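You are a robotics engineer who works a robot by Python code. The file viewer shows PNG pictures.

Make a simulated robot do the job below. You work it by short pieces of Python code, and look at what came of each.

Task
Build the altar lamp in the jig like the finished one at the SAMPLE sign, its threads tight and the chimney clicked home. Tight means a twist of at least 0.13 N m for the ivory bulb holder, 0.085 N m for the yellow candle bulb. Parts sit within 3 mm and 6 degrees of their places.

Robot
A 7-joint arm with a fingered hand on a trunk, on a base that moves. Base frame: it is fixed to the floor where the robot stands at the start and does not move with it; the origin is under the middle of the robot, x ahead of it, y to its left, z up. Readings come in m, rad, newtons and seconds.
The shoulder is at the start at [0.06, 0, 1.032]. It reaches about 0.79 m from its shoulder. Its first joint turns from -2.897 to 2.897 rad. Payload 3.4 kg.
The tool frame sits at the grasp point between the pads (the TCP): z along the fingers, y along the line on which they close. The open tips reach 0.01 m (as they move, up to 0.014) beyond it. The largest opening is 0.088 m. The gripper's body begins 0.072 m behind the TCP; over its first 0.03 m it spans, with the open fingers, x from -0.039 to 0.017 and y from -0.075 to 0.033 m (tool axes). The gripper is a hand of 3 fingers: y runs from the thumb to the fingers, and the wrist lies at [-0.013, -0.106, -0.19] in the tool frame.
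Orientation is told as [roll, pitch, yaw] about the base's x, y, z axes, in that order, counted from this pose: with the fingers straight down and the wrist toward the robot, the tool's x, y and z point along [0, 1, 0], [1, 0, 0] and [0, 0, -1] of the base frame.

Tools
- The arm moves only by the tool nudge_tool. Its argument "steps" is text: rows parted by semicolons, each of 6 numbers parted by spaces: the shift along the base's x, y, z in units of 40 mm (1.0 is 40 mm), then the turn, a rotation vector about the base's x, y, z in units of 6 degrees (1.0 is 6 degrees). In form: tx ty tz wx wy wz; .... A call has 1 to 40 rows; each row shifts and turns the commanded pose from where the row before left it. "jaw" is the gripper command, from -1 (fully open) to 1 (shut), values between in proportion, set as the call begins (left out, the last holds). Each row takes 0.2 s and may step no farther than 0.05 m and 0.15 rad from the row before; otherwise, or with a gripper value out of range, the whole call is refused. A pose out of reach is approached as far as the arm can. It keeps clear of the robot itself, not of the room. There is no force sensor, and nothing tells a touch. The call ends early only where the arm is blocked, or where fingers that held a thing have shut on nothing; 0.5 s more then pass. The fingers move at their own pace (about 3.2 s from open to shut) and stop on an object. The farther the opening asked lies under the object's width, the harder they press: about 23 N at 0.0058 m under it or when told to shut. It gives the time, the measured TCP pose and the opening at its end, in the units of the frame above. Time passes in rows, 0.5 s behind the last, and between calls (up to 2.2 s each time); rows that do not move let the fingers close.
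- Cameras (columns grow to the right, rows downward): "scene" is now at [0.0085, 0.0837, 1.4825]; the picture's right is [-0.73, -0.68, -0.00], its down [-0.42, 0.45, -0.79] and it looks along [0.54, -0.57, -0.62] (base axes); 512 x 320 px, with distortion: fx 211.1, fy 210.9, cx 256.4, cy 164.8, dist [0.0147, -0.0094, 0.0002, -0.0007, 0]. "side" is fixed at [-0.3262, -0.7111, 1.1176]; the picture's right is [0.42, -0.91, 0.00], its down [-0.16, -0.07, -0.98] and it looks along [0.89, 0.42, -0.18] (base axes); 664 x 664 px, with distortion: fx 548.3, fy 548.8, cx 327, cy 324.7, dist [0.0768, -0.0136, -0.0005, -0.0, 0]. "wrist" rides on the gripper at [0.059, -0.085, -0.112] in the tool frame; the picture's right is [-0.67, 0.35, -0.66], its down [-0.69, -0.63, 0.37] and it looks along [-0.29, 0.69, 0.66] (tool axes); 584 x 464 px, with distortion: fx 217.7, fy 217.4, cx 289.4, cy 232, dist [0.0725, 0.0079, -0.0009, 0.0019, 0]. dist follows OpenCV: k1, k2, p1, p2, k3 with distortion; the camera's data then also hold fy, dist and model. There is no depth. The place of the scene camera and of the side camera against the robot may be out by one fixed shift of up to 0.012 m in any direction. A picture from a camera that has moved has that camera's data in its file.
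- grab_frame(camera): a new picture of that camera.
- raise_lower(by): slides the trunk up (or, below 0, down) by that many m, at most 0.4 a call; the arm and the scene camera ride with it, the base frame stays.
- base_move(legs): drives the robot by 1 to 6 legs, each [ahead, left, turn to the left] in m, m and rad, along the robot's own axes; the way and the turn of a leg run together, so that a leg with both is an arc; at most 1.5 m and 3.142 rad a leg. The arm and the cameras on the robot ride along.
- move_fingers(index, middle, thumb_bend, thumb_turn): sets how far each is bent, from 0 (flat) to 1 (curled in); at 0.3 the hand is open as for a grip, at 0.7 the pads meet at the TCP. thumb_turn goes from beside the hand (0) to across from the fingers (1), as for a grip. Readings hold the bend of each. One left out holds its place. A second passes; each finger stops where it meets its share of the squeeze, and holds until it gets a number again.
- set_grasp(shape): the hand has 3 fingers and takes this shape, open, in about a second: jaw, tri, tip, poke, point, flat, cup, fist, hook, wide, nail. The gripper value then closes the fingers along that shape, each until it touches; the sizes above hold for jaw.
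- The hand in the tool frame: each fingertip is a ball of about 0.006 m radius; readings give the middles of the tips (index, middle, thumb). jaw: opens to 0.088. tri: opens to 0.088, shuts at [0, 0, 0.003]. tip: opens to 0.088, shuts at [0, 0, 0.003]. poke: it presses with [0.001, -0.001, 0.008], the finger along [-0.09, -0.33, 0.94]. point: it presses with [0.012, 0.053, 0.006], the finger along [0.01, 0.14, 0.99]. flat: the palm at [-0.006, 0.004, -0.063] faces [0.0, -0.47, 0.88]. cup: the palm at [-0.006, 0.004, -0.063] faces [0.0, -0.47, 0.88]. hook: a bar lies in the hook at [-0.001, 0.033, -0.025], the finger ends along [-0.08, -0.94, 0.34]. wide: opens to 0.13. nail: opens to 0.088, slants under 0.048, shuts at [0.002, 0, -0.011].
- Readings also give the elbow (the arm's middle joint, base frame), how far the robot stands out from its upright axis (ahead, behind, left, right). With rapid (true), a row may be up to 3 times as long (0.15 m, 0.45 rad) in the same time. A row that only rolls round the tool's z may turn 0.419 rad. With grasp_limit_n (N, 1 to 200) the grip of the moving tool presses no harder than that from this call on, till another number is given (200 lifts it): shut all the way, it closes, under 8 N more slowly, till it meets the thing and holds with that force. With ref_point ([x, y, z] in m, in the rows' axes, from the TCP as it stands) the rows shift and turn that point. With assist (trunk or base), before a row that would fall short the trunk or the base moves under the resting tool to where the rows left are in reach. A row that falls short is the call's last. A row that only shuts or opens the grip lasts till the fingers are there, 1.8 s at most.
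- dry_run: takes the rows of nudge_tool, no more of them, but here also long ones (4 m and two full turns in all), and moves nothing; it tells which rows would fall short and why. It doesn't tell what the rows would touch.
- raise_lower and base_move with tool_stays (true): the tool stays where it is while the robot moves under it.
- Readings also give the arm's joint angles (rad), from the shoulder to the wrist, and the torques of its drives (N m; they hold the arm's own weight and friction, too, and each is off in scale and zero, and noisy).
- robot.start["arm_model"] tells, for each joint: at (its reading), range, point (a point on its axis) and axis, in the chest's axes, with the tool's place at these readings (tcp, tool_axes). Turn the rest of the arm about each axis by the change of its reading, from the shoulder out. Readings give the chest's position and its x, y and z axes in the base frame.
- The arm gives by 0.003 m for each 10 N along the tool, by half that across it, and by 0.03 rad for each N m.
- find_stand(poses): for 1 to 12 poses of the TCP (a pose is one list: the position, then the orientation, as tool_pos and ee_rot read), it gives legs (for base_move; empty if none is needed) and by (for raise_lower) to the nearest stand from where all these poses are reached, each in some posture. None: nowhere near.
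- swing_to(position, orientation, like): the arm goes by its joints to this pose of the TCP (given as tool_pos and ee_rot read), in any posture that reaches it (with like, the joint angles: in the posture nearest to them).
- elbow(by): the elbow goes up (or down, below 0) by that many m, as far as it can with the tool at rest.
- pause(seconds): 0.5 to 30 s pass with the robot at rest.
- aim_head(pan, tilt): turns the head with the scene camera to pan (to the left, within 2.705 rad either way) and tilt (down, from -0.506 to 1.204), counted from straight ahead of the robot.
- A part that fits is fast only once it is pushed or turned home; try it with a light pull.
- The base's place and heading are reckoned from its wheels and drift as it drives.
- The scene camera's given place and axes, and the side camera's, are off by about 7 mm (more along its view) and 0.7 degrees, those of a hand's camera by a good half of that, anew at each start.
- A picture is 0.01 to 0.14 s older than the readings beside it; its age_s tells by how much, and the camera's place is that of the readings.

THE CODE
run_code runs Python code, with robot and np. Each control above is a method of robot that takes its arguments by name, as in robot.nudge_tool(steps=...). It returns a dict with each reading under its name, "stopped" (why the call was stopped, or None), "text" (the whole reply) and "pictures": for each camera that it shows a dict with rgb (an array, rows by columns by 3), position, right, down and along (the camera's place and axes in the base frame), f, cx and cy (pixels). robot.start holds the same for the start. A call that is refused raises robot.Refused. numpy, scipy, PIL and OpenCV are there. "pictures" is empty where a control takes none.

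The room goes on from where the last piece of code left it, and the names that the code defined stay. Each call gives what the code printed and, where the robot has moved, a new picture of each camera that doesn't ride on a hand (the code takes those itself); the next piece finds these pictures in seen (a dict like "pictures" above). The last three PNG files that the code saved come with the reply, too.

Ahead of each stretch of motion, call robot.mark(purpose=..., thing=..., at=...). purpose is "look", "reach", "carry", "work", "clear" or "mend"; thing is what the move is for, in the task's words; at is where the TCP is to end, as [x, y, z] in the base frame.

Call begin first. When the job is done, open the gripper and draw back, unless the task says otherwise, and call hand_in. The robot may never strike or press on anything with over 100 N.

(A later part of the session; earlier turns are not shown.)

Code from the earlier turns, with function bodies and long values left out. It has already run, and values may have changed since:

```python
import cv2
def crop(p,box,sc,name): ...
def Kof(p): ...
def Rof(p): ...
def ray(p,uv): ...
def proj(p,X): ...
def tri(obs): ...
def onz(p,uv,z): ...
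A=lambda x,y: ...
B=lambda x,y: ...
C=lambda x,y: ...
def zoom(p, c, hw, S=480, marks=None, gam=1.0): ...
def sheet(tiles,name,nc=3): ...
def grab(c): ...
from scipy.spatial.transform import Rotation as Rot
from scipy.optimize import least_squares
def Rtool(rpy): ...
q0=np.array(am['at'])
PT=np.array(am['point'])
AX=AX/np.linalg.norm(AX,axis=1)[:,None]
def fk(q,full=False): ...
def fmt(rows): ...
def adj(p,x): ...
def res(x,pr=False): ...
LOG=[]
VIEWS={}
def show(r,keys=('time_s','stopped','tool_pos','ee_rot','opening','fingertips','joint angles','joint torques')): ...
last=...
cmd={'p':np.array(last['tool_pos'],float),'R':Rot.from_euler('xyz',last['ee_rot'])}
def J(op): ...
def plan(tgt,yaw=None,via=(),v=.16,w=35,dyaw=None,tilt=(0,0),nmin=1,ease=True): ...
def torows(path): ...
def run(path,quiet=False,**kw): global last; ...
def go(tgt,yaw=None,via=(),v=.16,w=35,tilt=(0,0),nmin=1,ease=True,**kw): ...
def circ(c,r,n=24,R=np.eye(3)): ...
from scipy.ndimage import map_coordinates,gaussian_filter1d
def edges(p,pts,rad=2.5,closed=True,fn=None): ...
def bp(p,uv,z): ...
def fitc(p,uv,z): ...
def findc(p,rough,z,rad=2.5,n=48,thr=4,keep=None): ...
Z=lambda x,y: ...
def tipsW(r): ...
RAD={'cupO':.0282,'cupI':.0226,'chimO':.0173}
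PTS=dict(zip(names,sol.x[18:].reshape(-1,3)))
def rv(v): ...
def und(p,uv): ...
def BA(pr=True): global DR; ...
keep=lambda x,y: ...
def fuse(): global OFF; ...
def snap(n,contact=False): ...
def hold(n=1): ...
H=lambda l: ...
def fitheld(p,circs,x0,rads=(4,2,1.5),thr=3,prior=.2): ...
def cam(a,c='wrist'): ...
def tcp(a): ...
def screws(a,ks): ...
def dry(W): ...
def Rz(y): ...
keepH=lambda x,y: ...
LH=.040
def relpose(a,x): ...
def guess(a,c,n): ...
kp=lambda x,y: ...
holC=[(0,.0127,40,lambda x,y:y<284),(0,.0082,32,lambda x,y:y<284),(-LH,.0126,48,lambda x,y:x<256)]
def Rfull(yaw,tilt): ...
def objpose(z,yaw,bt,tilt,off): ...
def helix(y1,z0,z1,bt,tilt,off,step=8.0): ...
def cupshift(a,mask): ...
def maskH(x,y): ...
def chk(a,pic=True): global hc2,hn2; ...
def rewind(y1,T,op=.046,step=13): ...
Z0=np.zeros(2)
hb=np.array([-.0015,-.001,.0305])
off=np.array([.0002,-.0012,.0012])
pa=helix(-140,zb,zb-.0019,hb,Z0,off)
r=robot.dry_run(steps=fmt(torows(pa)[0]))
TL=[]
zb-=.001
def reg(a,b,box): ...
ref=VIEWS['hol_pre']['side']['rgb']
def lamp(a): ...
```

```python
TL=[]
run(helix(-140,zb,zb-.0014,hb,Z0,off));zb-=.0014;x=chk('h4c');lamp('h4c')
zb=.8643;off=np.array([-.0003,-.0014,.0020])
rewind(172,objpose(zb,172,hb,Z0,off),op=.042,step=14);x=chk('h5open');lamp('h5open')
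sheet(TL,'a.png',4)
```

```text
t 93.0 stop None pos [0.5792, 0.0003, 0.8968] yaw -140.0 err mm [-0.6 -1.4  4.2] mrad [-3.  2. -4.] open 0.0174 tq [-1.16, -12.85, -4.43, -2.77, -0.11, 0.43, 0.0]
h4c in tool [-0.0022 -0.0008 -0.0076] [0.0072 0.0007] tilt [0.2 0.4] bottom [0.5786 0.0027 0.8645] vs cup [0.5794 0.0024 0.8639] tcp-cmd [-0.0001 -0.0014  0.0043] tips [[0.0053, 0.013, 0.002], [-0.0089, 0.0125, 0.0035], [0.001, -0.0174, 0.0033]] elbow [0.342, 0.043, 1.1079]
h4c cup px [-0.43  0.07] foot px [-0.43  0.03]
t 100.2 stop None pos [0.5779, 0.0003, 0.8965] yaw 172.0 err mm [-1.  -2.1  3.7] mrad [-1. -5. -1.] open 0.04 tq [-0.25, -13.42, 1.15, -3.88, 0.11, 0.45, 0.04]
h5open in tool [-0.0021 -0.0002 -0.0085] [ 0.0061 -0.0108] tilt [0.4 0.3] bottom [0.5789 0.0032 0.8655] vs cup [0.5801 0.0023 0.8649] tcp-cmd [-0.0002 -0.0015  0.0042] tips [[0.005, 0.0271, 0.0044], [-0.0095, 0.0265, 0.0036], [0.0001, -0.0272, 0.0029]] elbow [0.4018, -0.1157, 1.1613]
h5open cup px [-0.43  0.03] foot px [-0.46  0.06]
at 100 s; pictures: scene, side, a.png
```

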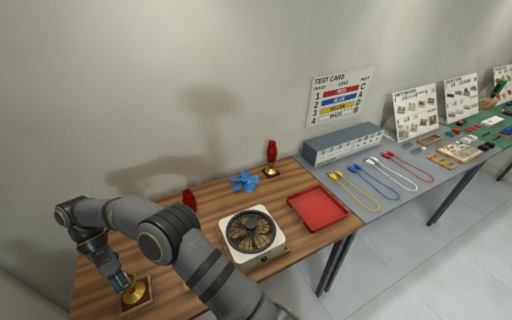

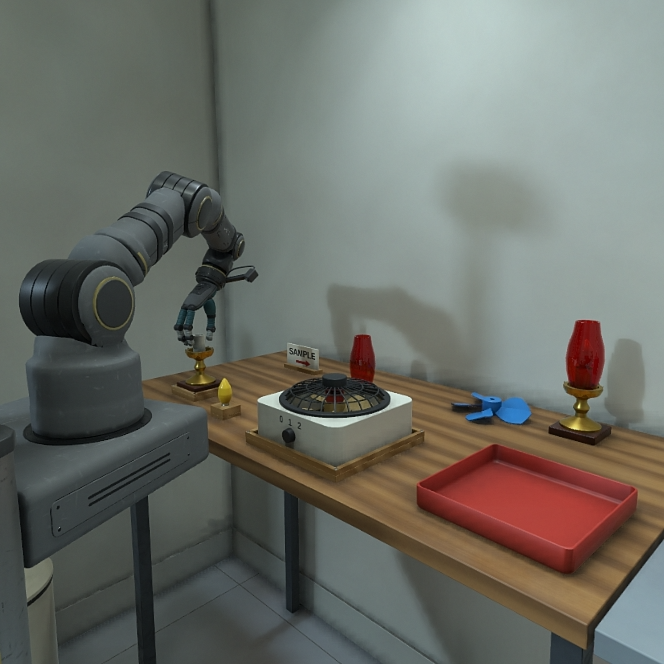

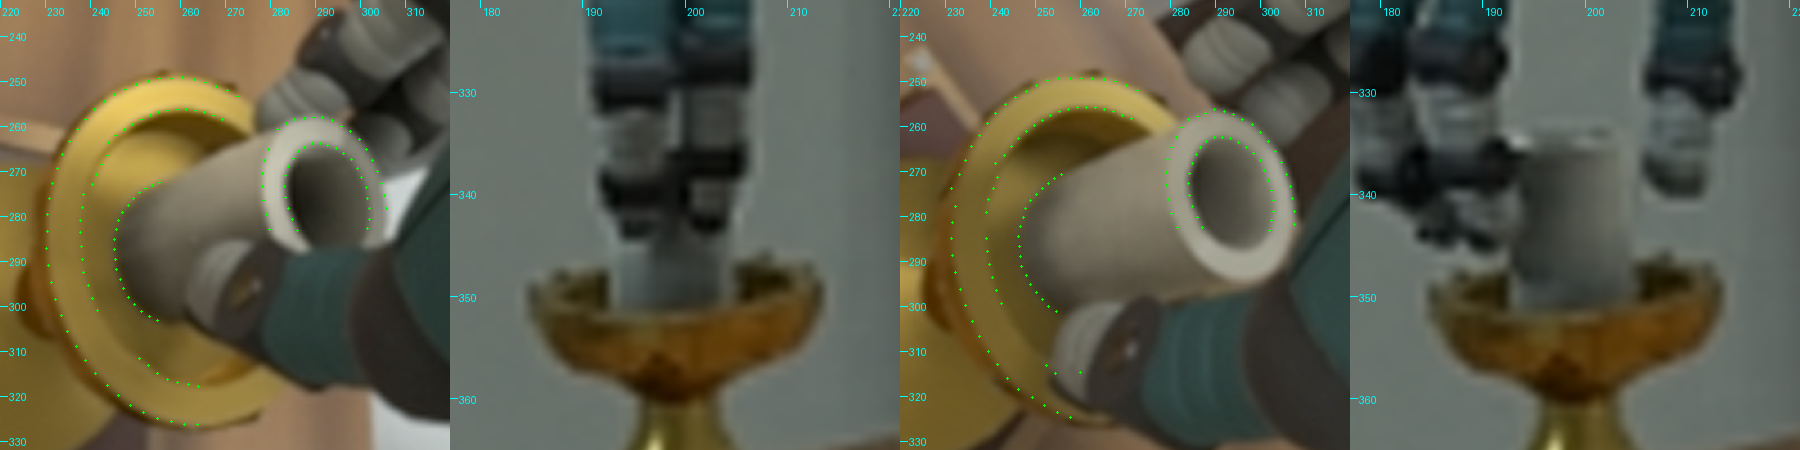

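```python
def htop(a,b='h4open'):
    return reg(VIEWS[b]['side']['rgb'],VIEWS[a]['side']['rgb'],(196,331,204,340))
for a in ['h2open','h3open','h4open','h5open']: print(a,htop(a)*2.1)
def gap(a):
    """joint fit of cup and holder on one axis: holder top above the cup's rim"""
    w=cam(a);import io,contextlib
    with contextlib.redirect_stdout(io.StringIO()):
        x,_=fitheld(w,holC,guess(a,np.array([-.0015,-.001,-.0088]),np.array([0,0,-1.])),rads=(3,2,1.5),thr=2.5,prior=.003)
        d,_=cupshift(a,maskH)
    cc=PTS['cup2']+d;sets=[]
    for c,r,n,k,g in [(x[:3],.0127,48,lambda x,y:y<284,1),(x[:3],.0082,36,lambda x,y:y<284,1),(cc,RAD['cupO'],72,lambda x,y:maskH(x,y) and y<312,0),(cc,RAD['cupI'],72,lambda x,y:maskH(x,y) and y<305,0)]:
        e,st=edges(w,proj(w,circ(c,r,n)),1.5);e=e[(st>3)&np.array([k(*q) for q in e])];sets.append((e,r,g))
    def f(t): return np.concatenate([(np.linalg.norm(bp(w,e,.8732+t[2]*g)[:,:2]-t[:2]-(0 if g else np.array([.0007,-.0004])),axis=1)-r)*1e3 for e,r,g in sets])
    t=least_squares(f,np.r_[x[:2],.032],loss='soft_l1',f_scale=.15,x_scale=.001).x;return t[2]
for a in ['hol_touch','h1c','h2open','h2c','h3open','h3c','h4open','h4b','h4c','h5open']: print(a,round(gap(a)*1e3,2))
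for c,r in LOG[-22:]: print(round(c['yaw']),np.round((np.array(r['tool_pos'])-c['p'])*1e3,1),r['joint torques'][4:],r['chest position'])
```

```text
h2open [-0.161   1.3277]
h3open [0.9786 2.1283]
h4open [ 0. -0.]
h5open [2.0091 3.6573]
hol_touch 36.39
h1c 35.22
h2open 35.21
h2c 34.0
h3open 34.04
h3c 32.46
h4open 32.38
h4b 31.99
h4c 31.28
h5open 31.57
75 [ 1.1 -0.8  0.4] [0.28, 0.28, 0.05] [0.1132, -0.1428, 1.0329]
75 [ 1.1 -0.8  0.5] [0.21, 0.39, 0.08] [0.1132, -0.1428, 1.0329]
160 [ 1.  -0.5  0.5] [0.07, 0.36, 0.02] [0.113, -0.1413, 1.0315]
160 [ 0.2 -0.2  0.9] [0.13, 0.4, 0.09] [0.113, -0.1413, 1.0315]
160 [ 0.1 -0.8  1.5] [0.12, 0.3, 0.01] [0.1129, -0.1413, 1.0315]
160 [ 0.7 -0.4  1.3] [0.1, 0.41, 0.03] [0.113, -0.1413, 1.0315]
160 [-0.8 -0.7  1.5] [0.13, 0.7, 0.09] [0.1132, -0.1413, 1.0315]
160 [-1.  -0.7  3.1] [0.05, 0.51, 0.05] [0.1131, -0.1414, 1.0316]
72 [-0.2 -1.1  2. ] [0.28, 0.21, 0.13] [0.1127, -0.1415, 1.0313]
-24 [-0.1 -1.8  2. ] [0.1, -0.14, 0.05] [0.1125, -0.1412, 1.0316]
-120 [0.1 0.3 3.1] [-0.71, 0.37, 0.11] [0.1129, -0.1409, 1.0315]
160 [ 0.3 -1.7  1.9] [0.07, 0.49, 0.06] [0.113, -0.1414, 1.0313]
160 [-0.2 -1.8  1.9] [0.36, 0.16, 0.02] [0.1128, -0.1415, 1.0313]
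-128 [-1.3 -1.1  2.3] [0.45, 0.72, -0.03] [0.1129, -0.1413, 1.0317]
172 [-0.7  0.   1.5] [0.07, 0.39, 0.06] [0.113, -0.1413, 1.031]
172 [-0.1 -2.1  1.7] [0.22, 0.53, 0.07] [0.113, -0.1414, 1.031]
-140 [-0.7 -2.2  2. ] [-0.55, 0.6, 0.1] [0.1132, -0.141, 1.0318]
172 [-1.  -1.8  1.8] [0.08, 0.49, 0.03] [0.113, -0.1414, 1.0316]
172 [-0.6 -2.3  1.9] [0.56, 0.42, 0.04] [0.1131, -0.1416, 1.0316]
12 [-2.3 -0.6  4. ] [-0.01, -0.43, 0.08] [0.1129, -0.1413, 1.0314]
-140 [-0.6 -1.4  4.2] [-0.11, 0.43, 0.0] [0.1129, -0.1412, 1.0314]
172 [-1.  -2.1  3.7] [0.11, 0.45, 0.04] [0.113, -0.1414, 1.0318]
at 100 s; pictures: none, as the robot has not moved
```

```python
def resync(d):
    cmd['p']=cmd['p']+np.array(d)
resync([-.0004,-.0015,.0038]);off=np.zeros(3);AXY=np.array([.5792,.0026])
zb=cmd['p'][2]-hb[2];print(zb)
TL=[]
run(hold(1),jaw=1,grasp_limit_n=10)
for y1 in (60,-4,-52,-96,-140):
    dz=(cmd['yaw']-y1)/360*.0017
    run(helix(y1,zb,zb-dz,hb,Z0,off));zb-=dz;a='h5_%d'%y1;x=chk(a);print('GAP',round(gap(a)*1e3,2));lamp(a)
    if abs(last['joint torques'][6]-.06)>.11: break
sheet(TL[-4:],'a.png',4)
```

```text
0.8661
t 102.0 stop None pos [0.5788, 0.0013, 0.895] yaw 172.0 err mm [ 0.3  0.4 -1.6] mrad [-4. -5. -3.] open 0.017 tq [-0.41, -13.48, 1.72, -3.99, 0.35, 0.42, 0.06]
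t 106.2 stop None pos [0.5781, 0.0042, 0.8964] yaw 60.0 err mm [-0.3 -0.   0.3] mrad [-3.  2. -0.] open 0.0162 tq [-0.52, -9.5, 0.56, -6.06, 0.54, -0.06, 0.14]
h5_60 in tool [-0.0021  0.0011 -0.007 ] [0.0017 0.0117] tilt [-0.8  0.3] bottom [0.5813 0.0041 0.8634] vs cup [0.5806 0.0027 0.8628] tcp-cmd [0.0007 0.0005 0.0004] tips [[0.0048, 0.0142, 0.0039], [-0.0094, 0.0151, 0.0027], [0.0005, -0.0156, 0.0026]] elbow [0.2854, -0.1455, 1.2684]
GAP 30.97
h5_60 cup px [-0.47 -0.31] foot px [-0.3  -0.04]
t 108.5 stop None pos [0.5807, 0.005, 0.8959] yaw -4.0 err mm [0.4 1.  0.1] mrad [2. 4. 1.] open 0.0168 tq [-0.3, -6.45, -2.78, -6.43, 0.03, -0.81, 0.12]
h5_-4 in tool [-0.0021  0.0007 -0.0074] [ 0.0297 -0.0032] tilt [-1.6  0.2] bottom [0.581  0.0017 0.8638] vs cup [0.5807 0.0011 0.8628] tcp-cmd [0.0002 0.001  0.0006] tips [[0.006, 0.0137, 0.0036], [-0.0087, 0.0146, 0.0036], [0.0005, -0.0156, 0.0026]] elbow [0.2248, -0.0429, 1.2715]
GAP 30.73
h5_-4 cup px [-0.24 -0.21] foot px [-0.29 -0.18]
t 110.4 stop None pos [0.5811, 0.0036, 0.8968] yaw -52.0 err mm [0.1 0.9 1.3] mrad [ 2. -1. -4.] open 0.0168 tq [0.03, -9.03, -5.66, -4.38, -0.48, -0.28, 0.05]
h5_-52 in tool [-0.003   0.0016 -0.0062] [ 0.0067 -0.0477] tilt [-2.3 -1.4] bottom [ 0.5809 -0.0007  0.8622] vs cup [ 0.5811 -0.0011  0.8612] tcp-cmd [0.0004 0.0013 0.0005] tips [[0.006, 0.0137, 0.0036], [-0.0087, 0.0146, 0.0036], [0.0005, -0.0156, 0.0026]] elbow [0.2147, 0.0586, 1.1944]
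GAP 30.3
h5_-52 cup px [-0.34 -0.06] foot px [-0.28 -0.1 ]
t 113.3 stop None pos [0.5817, 0.0018, 0.8963] yaw -96.0 err mm [1.1 0.4 1. ] mrad [-1. -1.  4.] open 0.0169 tq [-0.18, -11.95, -6.88, -2.92, -0.97, 0.16, 0.11]
h5_-96 in tool [-0.0023  0.0001 -0.0076] [ 0.001  -0.0064] tilt [-0.4  0.1] bottom [0.5784 0.0019 0.8642] vs cup [0.5796 0.002  0.8632] tcp-cmd [0.0002 0.0005 0.0013] tips [[0.0047, 0.0145, 0.0036], [-0.0091, 0.0147, 0.0032], [0.0004, -0.0168, 0.0034]] elbow [0.2717, 0.0712, 1.1422]
GAP 30.59
h5_-96 cup px [-0.36  0.03] foot px [-0.22 -0.04]
t 115.4 stop None pos [0.5799, -0.0004, 0.8973] yaw -140.0 err mm [ 0.5 -1.2  2.2] mrad [-9. -2.  2.] open 0.0176 tq [-0.82, -13.79, -4.58, -2.56, -0.09, 0.76, 0.08]
h5_-140 in tool [-0.0004 -0.0046 -0.0124] [ 0.0768 -0.0832] tilt [-0.1  6.4] bottom [0.5797 0.0031 0.8698] vs cup [0.5825 0.0028 0.8705] tcp-cmd [ 0.0015 -0.001   0.0021] tips [[0.006, 0.0124, 0.0026], [-0.0096, 0.0156, 0.0039], [-0.0027, -0.0155, 0.0023]] elbow [0.34, 0.0424, 1.11]
GAP 29.14
h5_-140 cup px [-1.27 -0.24] foot px [-0.65 -0.3 ]
at 115 s; pictures: scene, side, a.png
```

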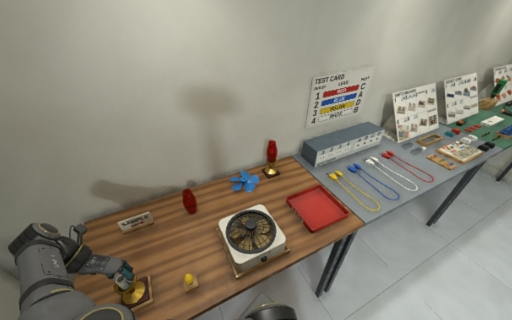

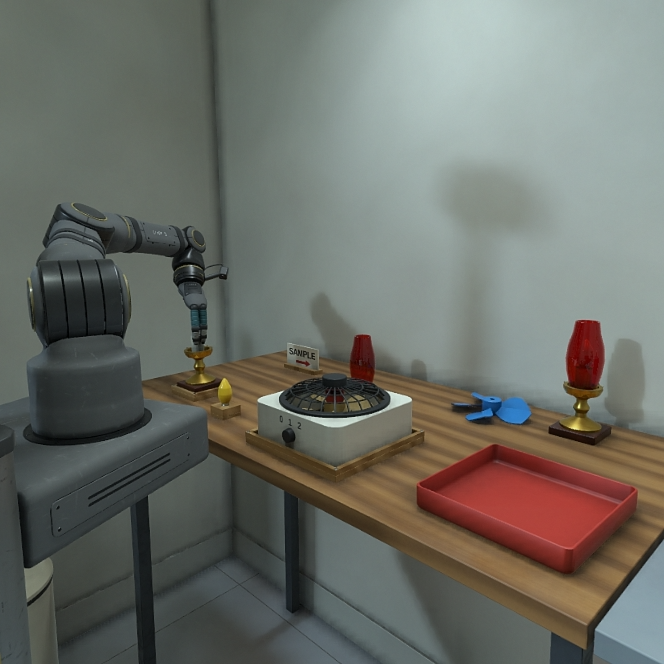

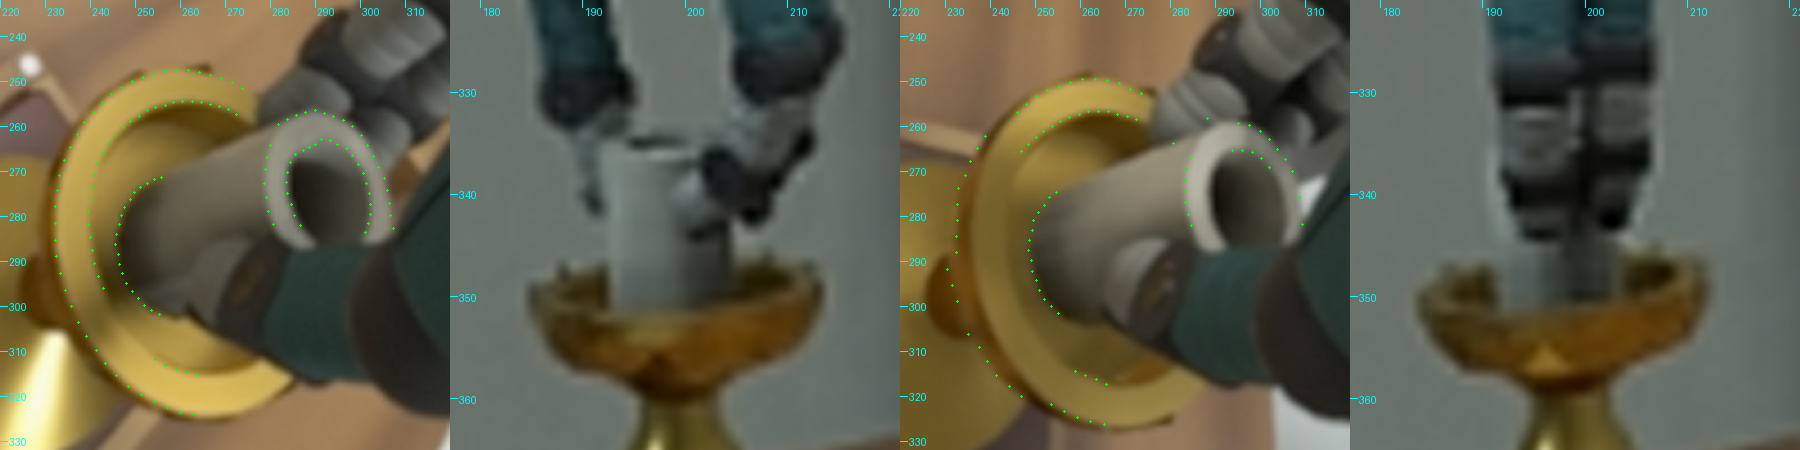

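```python
sheet([zoom(VIEWS[a]['side'],(199,365),36,600) for a in('h4c','h5_-96','h5_-140')]+[zoom(VIEWS[a]['wrist'],(235,295),90,600,gam=.8) for a in('h4c','h5_-96','h5_-140')],'a.png')
# gravity model for the joint torques, from the log
def Jac(q):
    p,Rt,ax,pt=fk(q,True);return np.vstack([np.cross(ax,p-pt).T,ax.T])
def greg(q):
    R=np.eye(3);t=np.zeros(3);ax=[];pt=[];Rs=[]
    for i in range(7):
        ax.append(R@AX[i]);pt.append(R@PT[i]+t);Ri=Rot.from_rotvec(AX[i]*(q[i]-q0[i])).as_matrix();t=t+R@(PT[i]-Ri@PT[i]);R=R@Ri;Rs.append(R)
    Y=np.zeros((7,28));g=np.array([0,0,9.81])
    for l in range(7):
        for j in range(l+1):
            Y[j,4*l]=ax[j]@np.cross(pt[l]-pt[j],g)
            for k in range(3): Y[j,4*l+1+k]=ax[j]@np.cross(Rs[l][:,k],g)
    return np.c_[Y,np.eye(7)]
SG=np.array([.4,.5,.4,.4,.12,.12,.035])
def gfit(idx):
    global TH
    Y=np.vstack([greg(LOG[i][1]['joint angles'])/SG[:,None] for i in idx]);b=np.concatenate([np.array(LOG[i][1]['joint torques'])/SG for i in idx])
    TH=np.linalg.solve(Y.T@Y+np.eye(35)*1.,Y.T@b)
    print('resid sd',((b-Y@TH).reshape(-1,7)*SG).std(0))
def wrench(r):
    q=r['joint angles'];d=np.array(r['joint torques'])-greg(q)@TH;Jm=Jac(q).T/SG[:,None]
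    Pm=np.diag(1/np.array([2,2,6,.05,.05,.5])**2);Cv=np.linalg.inv(Jm.T@Jm+Pm)
    return Cv@Jm.T@(d/SG),d,np.sqrt(np.diag(Cv))
free=[i for i,(c,r) in enumerate(LOG) if r['opening']>.03 or r['time_s']<32]
gfit(free)
for i,(c,r) in enumerate(LOG):
    if r['time_s']>29: W_,d,sg=wrench(r);print(r['time_s'],round(c['yaw']),'free' if i in free else '    ',np.round(W_,2),'d7 %.2f'%d[6])
print(sg)
```

```text
resid sd [0.4096 0.3409 0.1976 0.2194 0.0429 0.0807 0.0293]
29.9 160 free [-0.12  0.42 -0.13 -0.01 -0.   -0.07] d7 0.06
30.6 160 free [ 0.35  0.05 -0.57  0.01  0.    0.  ] d7 -0.03
31.1 160 free [-0.33  0.12 -0.48  0.   -0.    0.  ] d7 -0.01
32.2 160      [-0.9   0.29  1.61 -0.01 -0.   -0.02] d7 0.06
32.7 160      [-1.83  0.19 -2.34 -0.    0.    0.  ] d7 0.01
35.5 72      [-0.87  0.12 -0.82 -0.01 -0.   -0.1 ] d7 0.09
38.7 -24      [-1.25  1.36 -0.39  0.    0.01 -0.02] d7 0.02
41.7 -120      [-0.7  -0.29  0.79 -0.    0.01 -0.1 ] d7 0.07
48.4 160 free [-0.29  0.16  0.5  -0.01 -0.    0.  ] d7 0.01
50.1 160      [ 1.38  1.15  0.75  0.   -0.   -0.03] d7 -0.03
58.1 -128      [-2.42  2.82 -3.92  0.03  0.02 -0.12] d7 -0.08
64.8 172 free [ 0.06  0.13  0.25  0.   -0.   -0.02] d7 0.01
66.3 172      [-0.29  0.5   0.56  0.    0.   -0.04] d7 0.02
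74.9 -140      [-0.58  0.95  2.87 -0.01 -0.   -0.07] d7 0.05
81.8 172 free [-0.35  0.27  0.02 -0.02 -0.    0.04] d7 -0.02
83.6 172      [-0.2   1.84  1.66 -0.   -0.   -0.03] d7 -0.01
88.4 12      [-0.82 -0.06  0.61 -0.    0.   -0.04] d7 0.04
93.0 -140      [-0.28  2.24  0.96 -0.   -0.   -0.01] d7 -0.05
100.2 172 free [-0.3  -0.08  0.13 -0.01 -0.    0.02] d7 -0.01
102.0 172      [-0.44  0.82  0.56 -0.   -0.   -0.03] d7 0.01
106.2 60      [ 0.64  0.59  3.07 -0.    0.   -0.08] d7 0.09
108.5 -4      [-0.19  0.21  4.66 -0.01  0.   -0.05] d7 0.07
110.4 -52      [-0.63  0.43  3.79  0.    0.01  0.01] d7 0.00
113.3 -96      [-0.36  0.09  4.63  0.   -0.   -0.05] d7 0.06
115.4 -140      [-0.99  2.37  2.48  0.02  0.01 -0.14] d7 0.04
[0.6079 0.5416 0.8561 0.0477 0.0492 0.0544]
at 115 s; pictures: a.png
```

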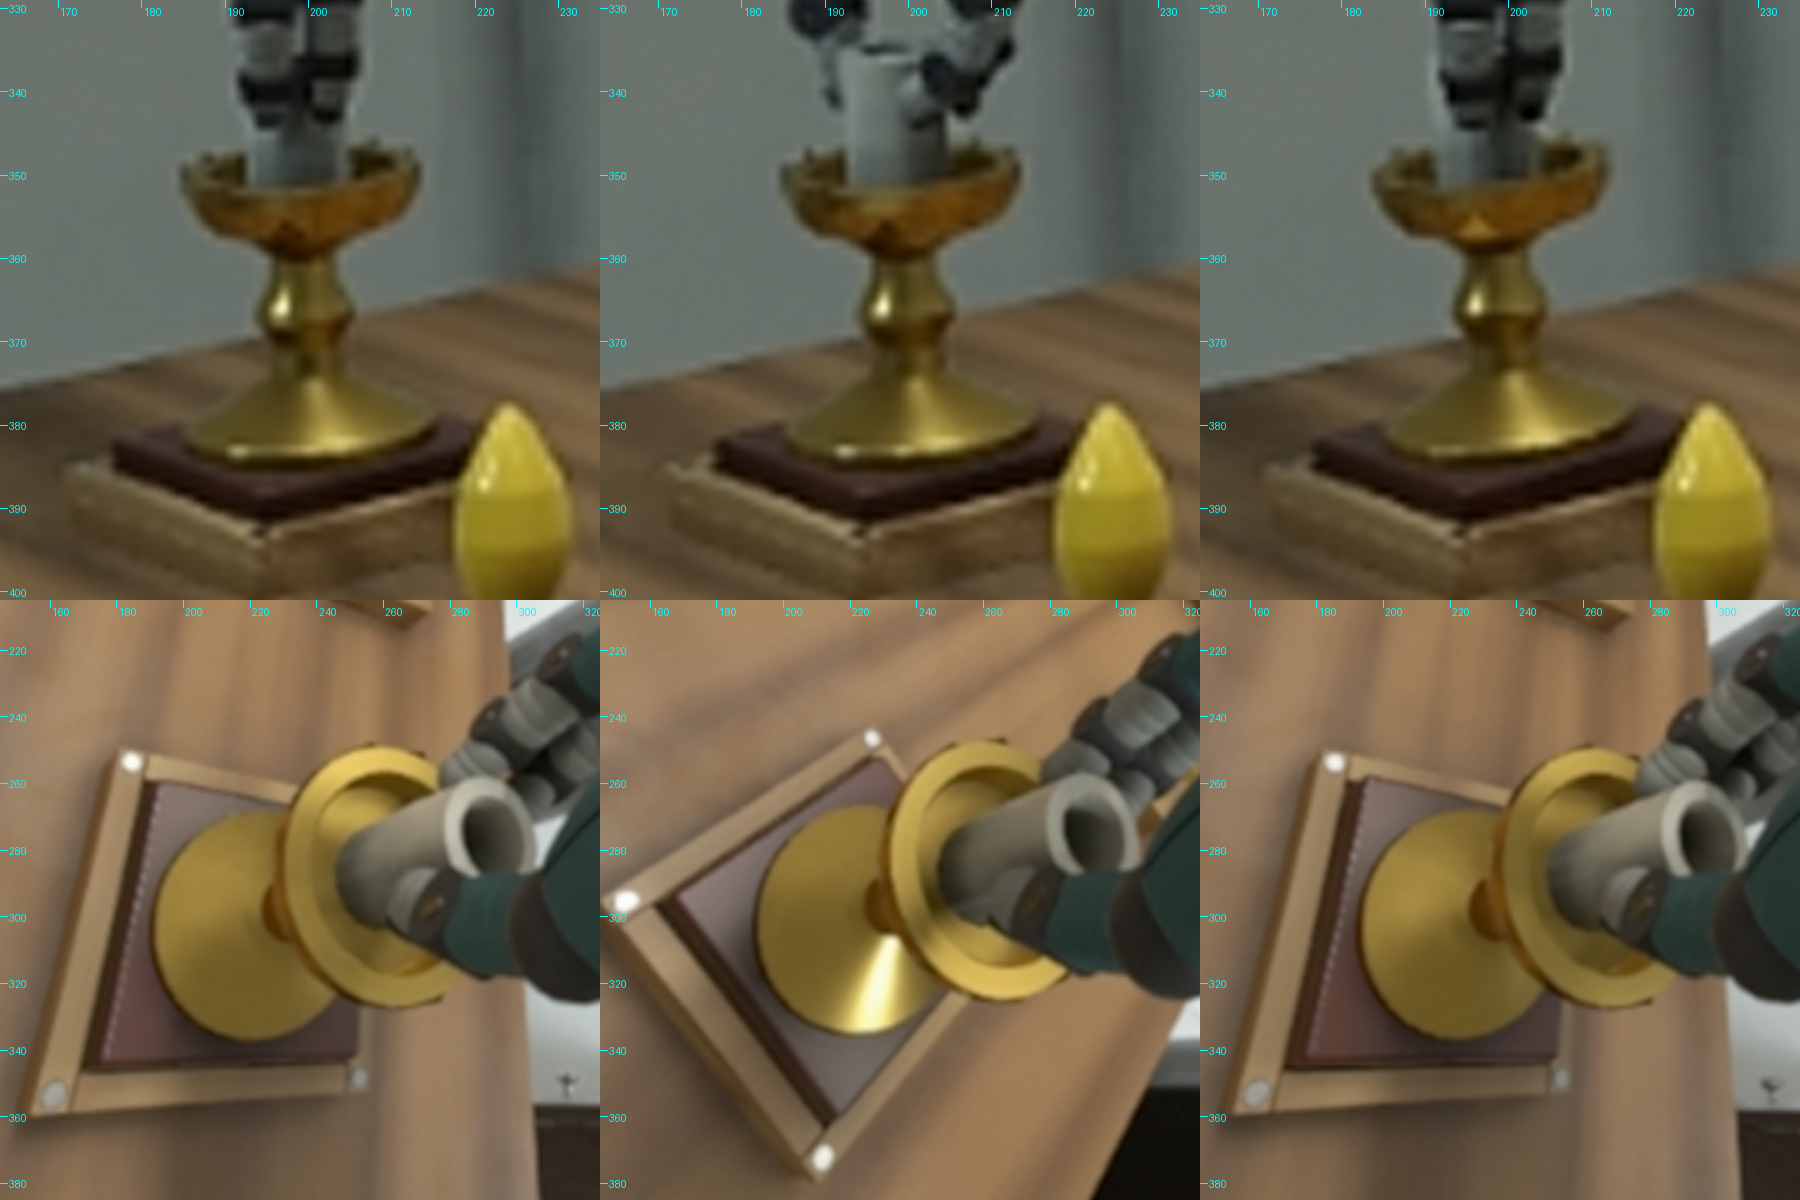

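```python
for c,r in LOG[-22:]: print(round(c['yaw']),np.round(wrench(r)[2][5],3),end='; ')
print()
def rewind(y1,T,op=.046,step=13,first=None):
    y0=cmd['yaw'];p0=cmd['p'].copy();t0=np.array(cmd['tilt'],float);pa=hold(1)
    if first is not None: p0=p0+first;pa=[(p0,y0,t0)]*3
    for a,dy in((.3,4),(.7,12),(1,20)): pa.append((p0+(T-p0)*a,y0+dy,t0*(1-a)))
    N=int(np.ceil((y1-y0-20)/step));wt=np.r_[np.ones(N-1),.65,.35]
    for a in np.cumsum(wt)/wt.sum(): pa.append((T.copy(),y0+20+(y1-y0-20)*a,np.zeros(2)))
    r=robot.dry_run(steps=fmt(torows(pa)[0]))
    assert 'fall short' not in r['text'],r['text']
    return run(pa,jaw=J(op))
TL=[];off=np.array([.0004,0.0003,.0012]);zb=.8635
rewind(90,objpose(zb,90,hb,Z0,off),op=.042,step=14,first=np.array([0,0,-.0015]))
hc2=np.array([-.0015,-.001,-.0095]);hn2=np.array([0,0,-1.])
x=chk('h6open');lamp('h6open');print('GAP',gap('h6open'));print(wrench(last)[0])
sheet(TL+[zoom(VIEWS['h6open']['side'],(199,365),36,450),zoom(VIEWS['h6open']['wrist'],(235,295),90,450)],'a.png',4)
```

```text
160 0.054; 160 0.054; 72 0.053; -24 0.058; -120 0.055; 160 0.052; 160 0.052; -128 0.054; 172 0.053; 172 0.053; -140 0.055; 172 0.052; 172 0.052; 12 0.057; -140 0.054; 172 0.052; 172 0.052; 60 0.052; -4 0.054; -52 0.052; -96 0.052; -140 0.054; 
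t 121.3 stop None pos [0.5764, 0.0042, 0.8952] yaw 90.0 err mm [-0.9  0.9  2.4] mrad [-3. -2. -1.] open 0.0418 tq [-0.23, -10.4, 0.79, -4.08, 0.39, 0.08, 0.08]
h6open in tool [-0.002  -0.0009 -0.0085] [ 0.0026 -0.0008] tilt [-0.2 -0.3] bottom [0.5794 0.0027 0.8635] vs cup [0.5812 0.0047 0.8592] tcp-cmd [-0.0001  0.0004  0.0022] tips [[0.0053, 0.0268, 0.0029], [-0.0085, 0.0267, 0.0032], [-0.001, -0.0267, 0.0018]] elbow [0.325, -0.1451, 1.2448]
h6open cup px [-0.29  0.08] foot px [-0.26  0.05]
GAP 0.03029269814164151
[ 0.0216  0.2853 -0.1561 -0.0071 -0.0065 -0.0436]
at 121 s; pictures: scene, side, a.png
```

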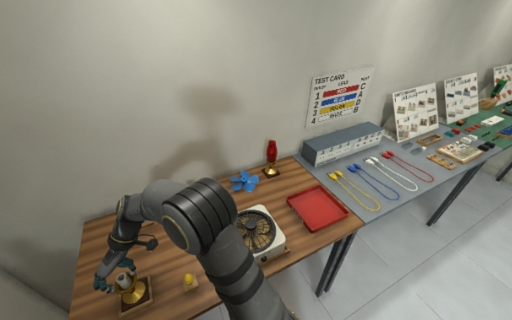

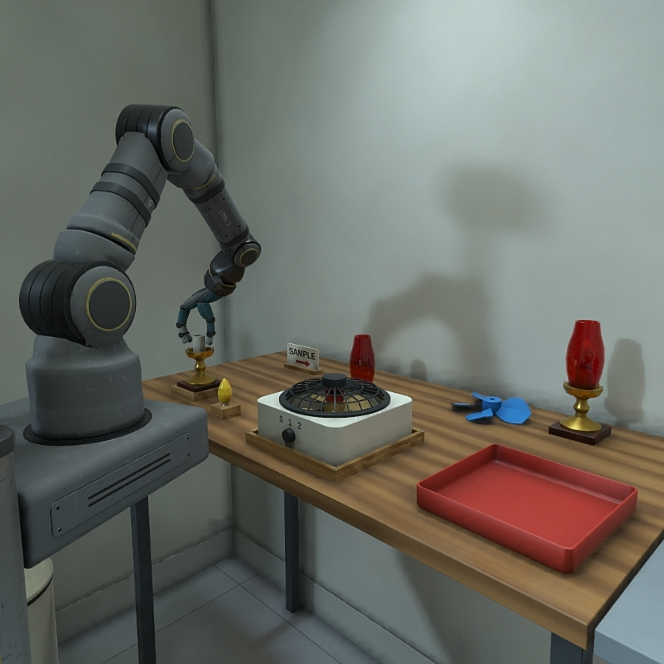

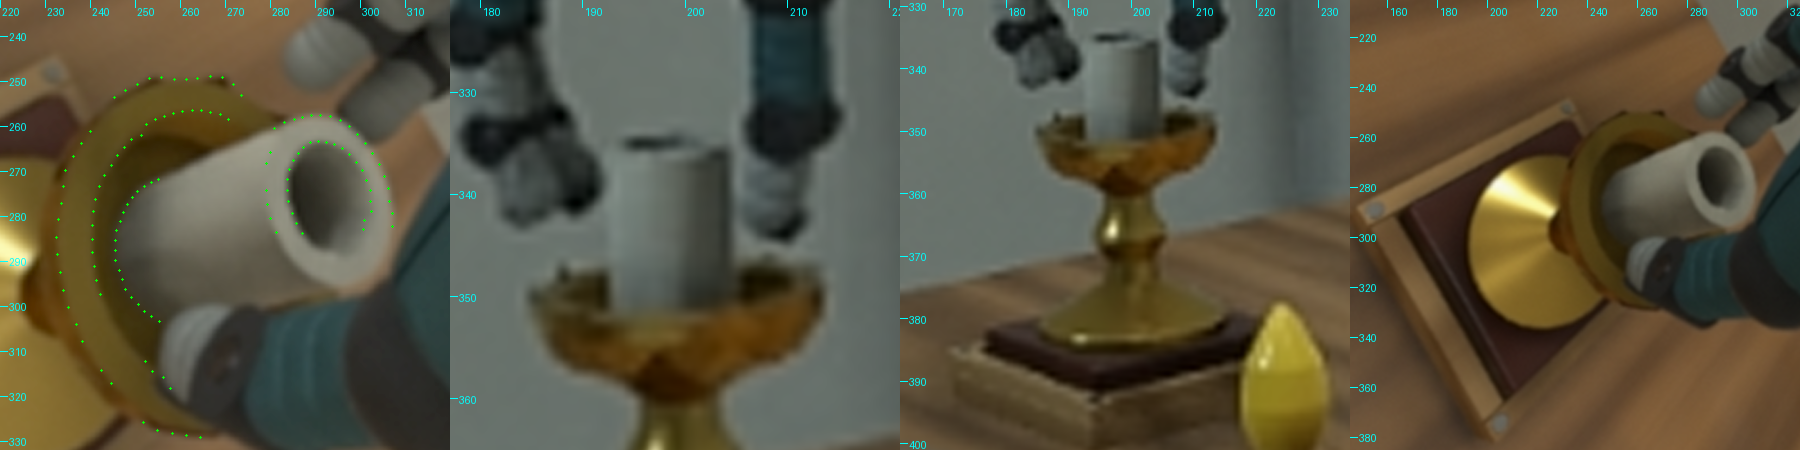

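```python
TL=[]
run(hold(1),jaw=1,grasp_limit_n=20);print(np.round(wrench(last)[0],2),last['fingertips'])
def twist(dy,dz,tag,fn=chk):
    global zb
    run(helix(cmd['yaw']-dy,zb,zb-dz,hb,Z0,off,step=4.01),quiet=True);zb-=dz
    W_,d,_=wrench(last);a='%s_%d'%(tag,cmd['yaw']);fn(a);lamp(a)
    print('  ==> yaw',cmd['yaw'],'W',np.round(W_,2),'d7 %.2f'%d[6],'yaw err',round(np.degrees(last['ee_rot'][2])-cmd['yaw'],2),'open',last['opening']);return W_
for i in range(3):
    W_=twist(8,.002 if i==0 else .0003,'h6')
    if W_[5]<-.24: break
sheet(TL,'a.png',4)
```

```text
t 123.3 stop None pos [0.5761, 0.0043, 0.895] yaw 90.0 err mm [-1.2  1.   2.2] mrad [-3. -2. -1.] open 0.0173 tq [0.0, -10.7, 0.33, -5.02, 0.42, -0.08, 0.05]
[ 1.01 -0.27  0.93 -0.01 -0.   -0.04] [[0.0059, 0.0112, 0.0031], [-0.0099, 0.0125, 0.0029], [0.0013, -0.0177, 0.0017]]
h6_82 in tool [-0.0017 -0.0057 -0.0148] [-0.1111 -0.0273] tilt [2.4 6.2] bottom [ 0.574  -0.0003  0.8689] vs cup [0.5738 0.0023 0.8637] tcp-cmd [0.     0.0004 0.0031] tips [[0.0059, 0.0105, 0.0034], [-0.009, 0.0128, 0.0024], [-0.0005, -0.016, 0.002]] elbow [0.3179, -0.1467, 1.2527]
h6_82 cup px [ 0.3  -0.19] foot px [-0.05 -0.09]
  ==> yaw 82.0 W [ 2.62 -1.78 -3.46  0.   -0.   -0.13] d7 -0.03 yaw err -0.01 open 0.0172
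h6_74 in tool [-0.0042 -0.0044 -0.0134] [-0.1363 -0.0441] tilt [4.6 6.9] bottom [0.5749 0.0022 0.8676] vs cup [0.5735 0.0024 0.8684] tcp-cmd [-0.0008  0.0007  0.0032] tips [[0.0042, 0.0101, 0.002], [-0.0096, 0.0128, 0.0026], [-0.0019, -0.0167, 0.0021]] elbow [0.3071, -0.1433, 1.2591]
h6_74 cup px [ 0.53 -0.37] foot px [-0.02 -0.22]
  ==> yaw 74.0 W [ 2.87 -1.77 -4.59 -0.01 -0.01 -0.23] d7 0.03 yaw err 0.54 open 0.0165
h6_66 in tool [-0.005  -0.0042 -0.013 ] [-0.1474 -0.0567] tilt [6.5 6.4] bottom [0.5753 0.0044 0.8677] vs cup [0.5764 0.0067 0.8642] tcp-cmd [-0.001   0.002   0.0039] tips [[0.0042, 0.0087, 0.0027], [-0.0096, 0.0128, 0.0026], [-0.0032, -0.017, 0.0028]] elbow [0.2949, -0.1427, 1.2641]
h6_66 cup px [ 0.61 -0.45] foot px [ 0.02 -0.29]
  ==> yaw 66.0 W [ 3.03 -2.91 -4.96 -0.01 -0.01 -0.18] d7 -0.04 yaw err 0.35 open 0.0151
at 126 s; pictures: scene, side, a.png
```

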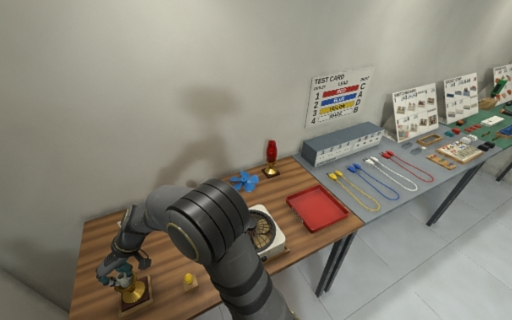

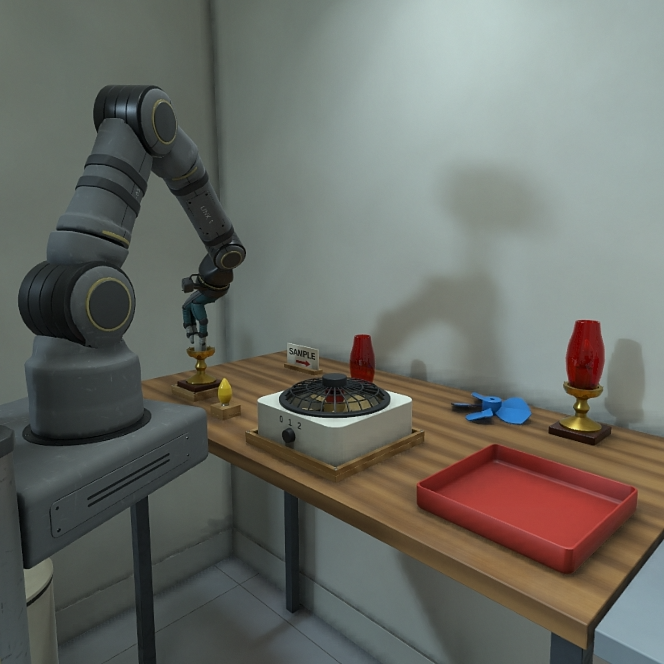

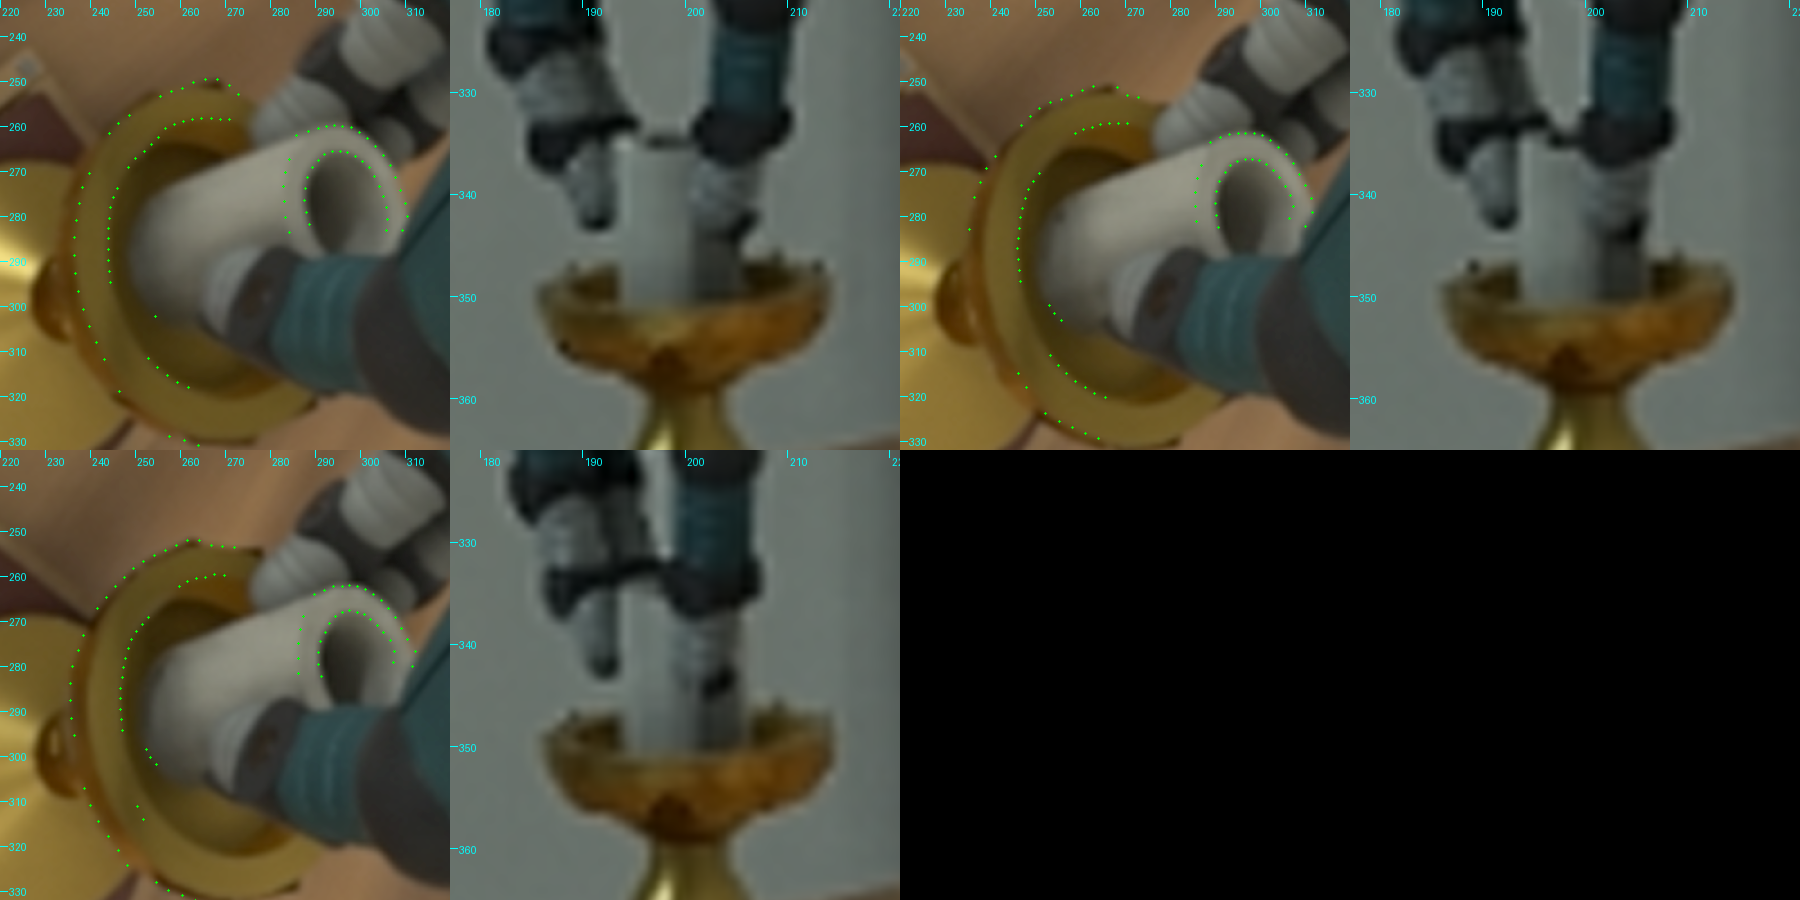

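```python
def avgw(n=5):
    rs=[robot.pause(seconds=.5) for i in range(n)]
    for r in rs: print(r['time_s'],r['joint torques'],np.round(wrench(r)[0],2),r['fingertips'],r['bend'])
    m={'joint angles':np.mean([r['joint angles'] for r in rs],0),'joint torques':np.mean([r['joint torques'] for r in rs],0)}
    print('mean',np.round(wrench(m)[0],3),np.round(wrench(m)[1],3));return m
m1=avgw(5)
print(Jac(m1['joint angles']).T)
holT=holC[:2]+[(-LH,.0126,48,lambda x,y:x<259)]
for a in ('h6open','h6_82','h6_74','h6_66'):
    g0={'h6open':-.002,'h6_82':-.005,'h6_74':-.0065,'h6_66':-.007}[a]
    x,e=fitheld(cam(a),holT,guess(a,np.array([g0,-.001,-.0095]),np.array([(g0+.002)*8,0,-1.])),rads=(3,2,1.5),thr=1.5,prior=.01);relpose(a,x)
```

```text
126.7 [1.85, -6.66, -1.68, -3.99, -0.18, -1.05, 0.04] [ 3.05 -2.65 -5.87 -0.   -0.   -0.21] [[0.0042, 0.0087, 0.0027], [-0.0096, 0.0128, 0.0026], [-0.0024, -0.0171, 0.002]] [0.68, 0.63, 0.6, 1.0]
127.2 [1.82, -7.08, -1.8, -3.87, -0.19, -1.04, 0.05] [ 2.77 -2.94 -5.35 -0.01 -0.01 -0.22] [[0.0042, 0.0087, 0.0027], [-0.0096, 0.0128, 0.0026], [-0.0024, -0.0171, 0.002]] [0.68, 0.63, 0.6, 1.0]
127.7 [1.92, -7.13, -1.89, -4.01, -0.17, -1.08, 0.03] [ 3.02 -3.04 -5.19 -0.01 -0.01 -0.21] [[0.0042, 0.0087, 0.0027], [-0.0096, 0.0128, 0.0026], [-0.0024, -0.0171, 0.002]] [0.68, 0.63, 0.6, 1.0]
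128.2 [1.84, -7.35, -2.35, -2.9, -0.66, -0.86, -0.03] [ 1.06 -4.68 -5.55 -0.02 -0.01 -0.11] [[0.0014, 0.0021, 0.0], [-0.01, 0.0081, 0.0016], [0.0071, 0.0011, -0.003]] [0.72, 0.7, 0.66, 0.98]
128.7 [2.12, -7.0, -2.16, -3.09, -0.68, -0.71, -0.02] [ 0.59 -4.79 -5.24 -0.01  0.   -0.1 ] [[0.0028, 0.0013, 0.0017], [-0.0086, 0.0062, 0.0026], [0.0097, -0.0001, -0.0012]] [0.72, 0.71, 0.68, 0.97]
mean [ 2.099 -3.618 -5.442 -0.011 -0.005 -0.171] [ 1.889  1.745 -2.419  0.859 -0.685 -1.019 -0.033]
[[ 0.1473 -0.4047 -0.0002 -0.0008  0.0001 -1.    ]
 [-0.1377  0.0074 -0.3961  0.0535  0.9986 -0.    ]
 [-0.1356  0.4272  0.0586  0.3467 -0.0187  0.9378]
 [-0.3765 -0.0286 -0.2984 -0.1283  0.9895  0.0671]
 [ 0.0416  0.1178  0.0707  0.7337  0.1402 -0.6649]
 [-0.1911  0.0976  0.0208  0.4146  0.6829  0.6015]
 [-0.0229  0.0212  0.0077  0.2457  0.5524 -0.7965]]
held [0.5791 0.0029 0.9035] tilt deg [-0.0723 -0.2486] sd [0.0002 0.0003 0.0003 0.004  0.003 ] res px 0.20349136892303846
in tool: centre [-0.002  -0.0009 -0.0085] axis [ 0.001  -0.0034 -1.    ]
held [0.5821 0.0024 0.9032] tilt deg [0.2589 0.4534] sd [0.0002 0.0003 0.0003 0.0042 0.0033] res px 0.2640308034285806
in tool: centre [-0.0048 -0.0008 -0.0094] axis [-0.0076 -0.0036 -1.    ]
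held [0.5832 0.0019 0.9034] tilt deg [0.1225 1.1437] sd [0.0002 0.0002 0.0003 0.0044 0.0035] res px 0.18866339873673396
in tool: centre [-0.0068 -0.0007 -0.0096] axis [-0.0198  0.0042 -0.9998]
held [0.5835 0.0022 0.9036] tilt deg [0.3245 1.5256] sd [0.0003 0.0002 0.0004 0.0048 0.0038] res px 0.23860866910106426
in tool: centre [-0.0076 -0.0006 -0.0095] axis [-0.0269  0.0083 -0.9996]
at 129 s; pictures: scene, side
```

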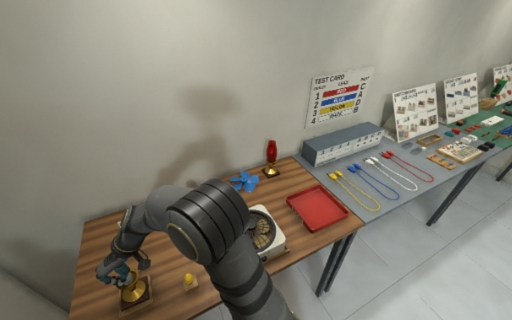

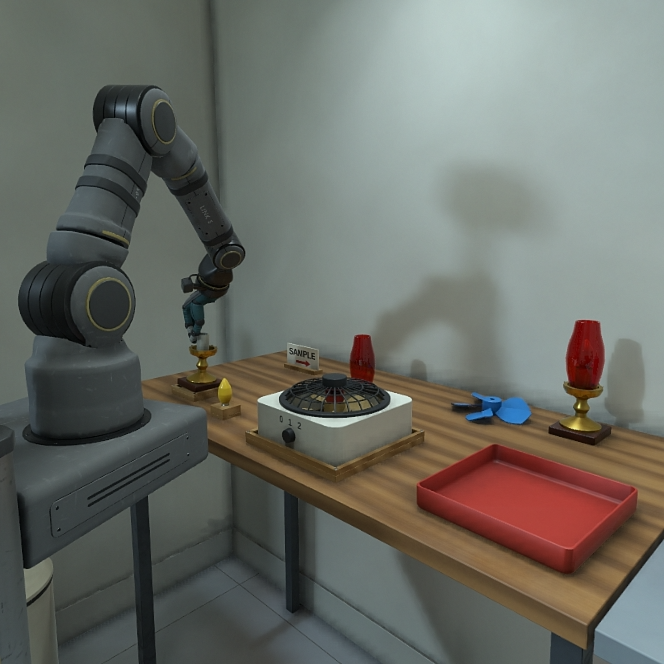

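```python
last=dict(last,fingertips=[[0.0028, 0.0013, 0.0017], [-0.0086, 0.0062, 0.0026], [0.0097, -0.0001, -0.0012]])
v=snap('slip',contact=True)
sheet([zoom(v['side'],(199,355),48,800),zoom(v['wrist'],(250,295),100,800,proj(cam('slip'),tipsW(v['r'])),gam=.7)],'a.png')
sheet([zoom(VIEWS['h6_66']['side'],(199,355),48,800),zoom(VIEWS['h6_66']['wrist'],(250,295),100,800,gam=.7)],'b.png')
```

```text
slip fused [0.5777 0.0054 0.8935] tool-cmd [-1.2  1.3  3.8] cam-cmd [1.1 1.8 2.7] OFF [ 0.6 -0.7  0.4]
at 129 s; pictures: a.png, b.png
```

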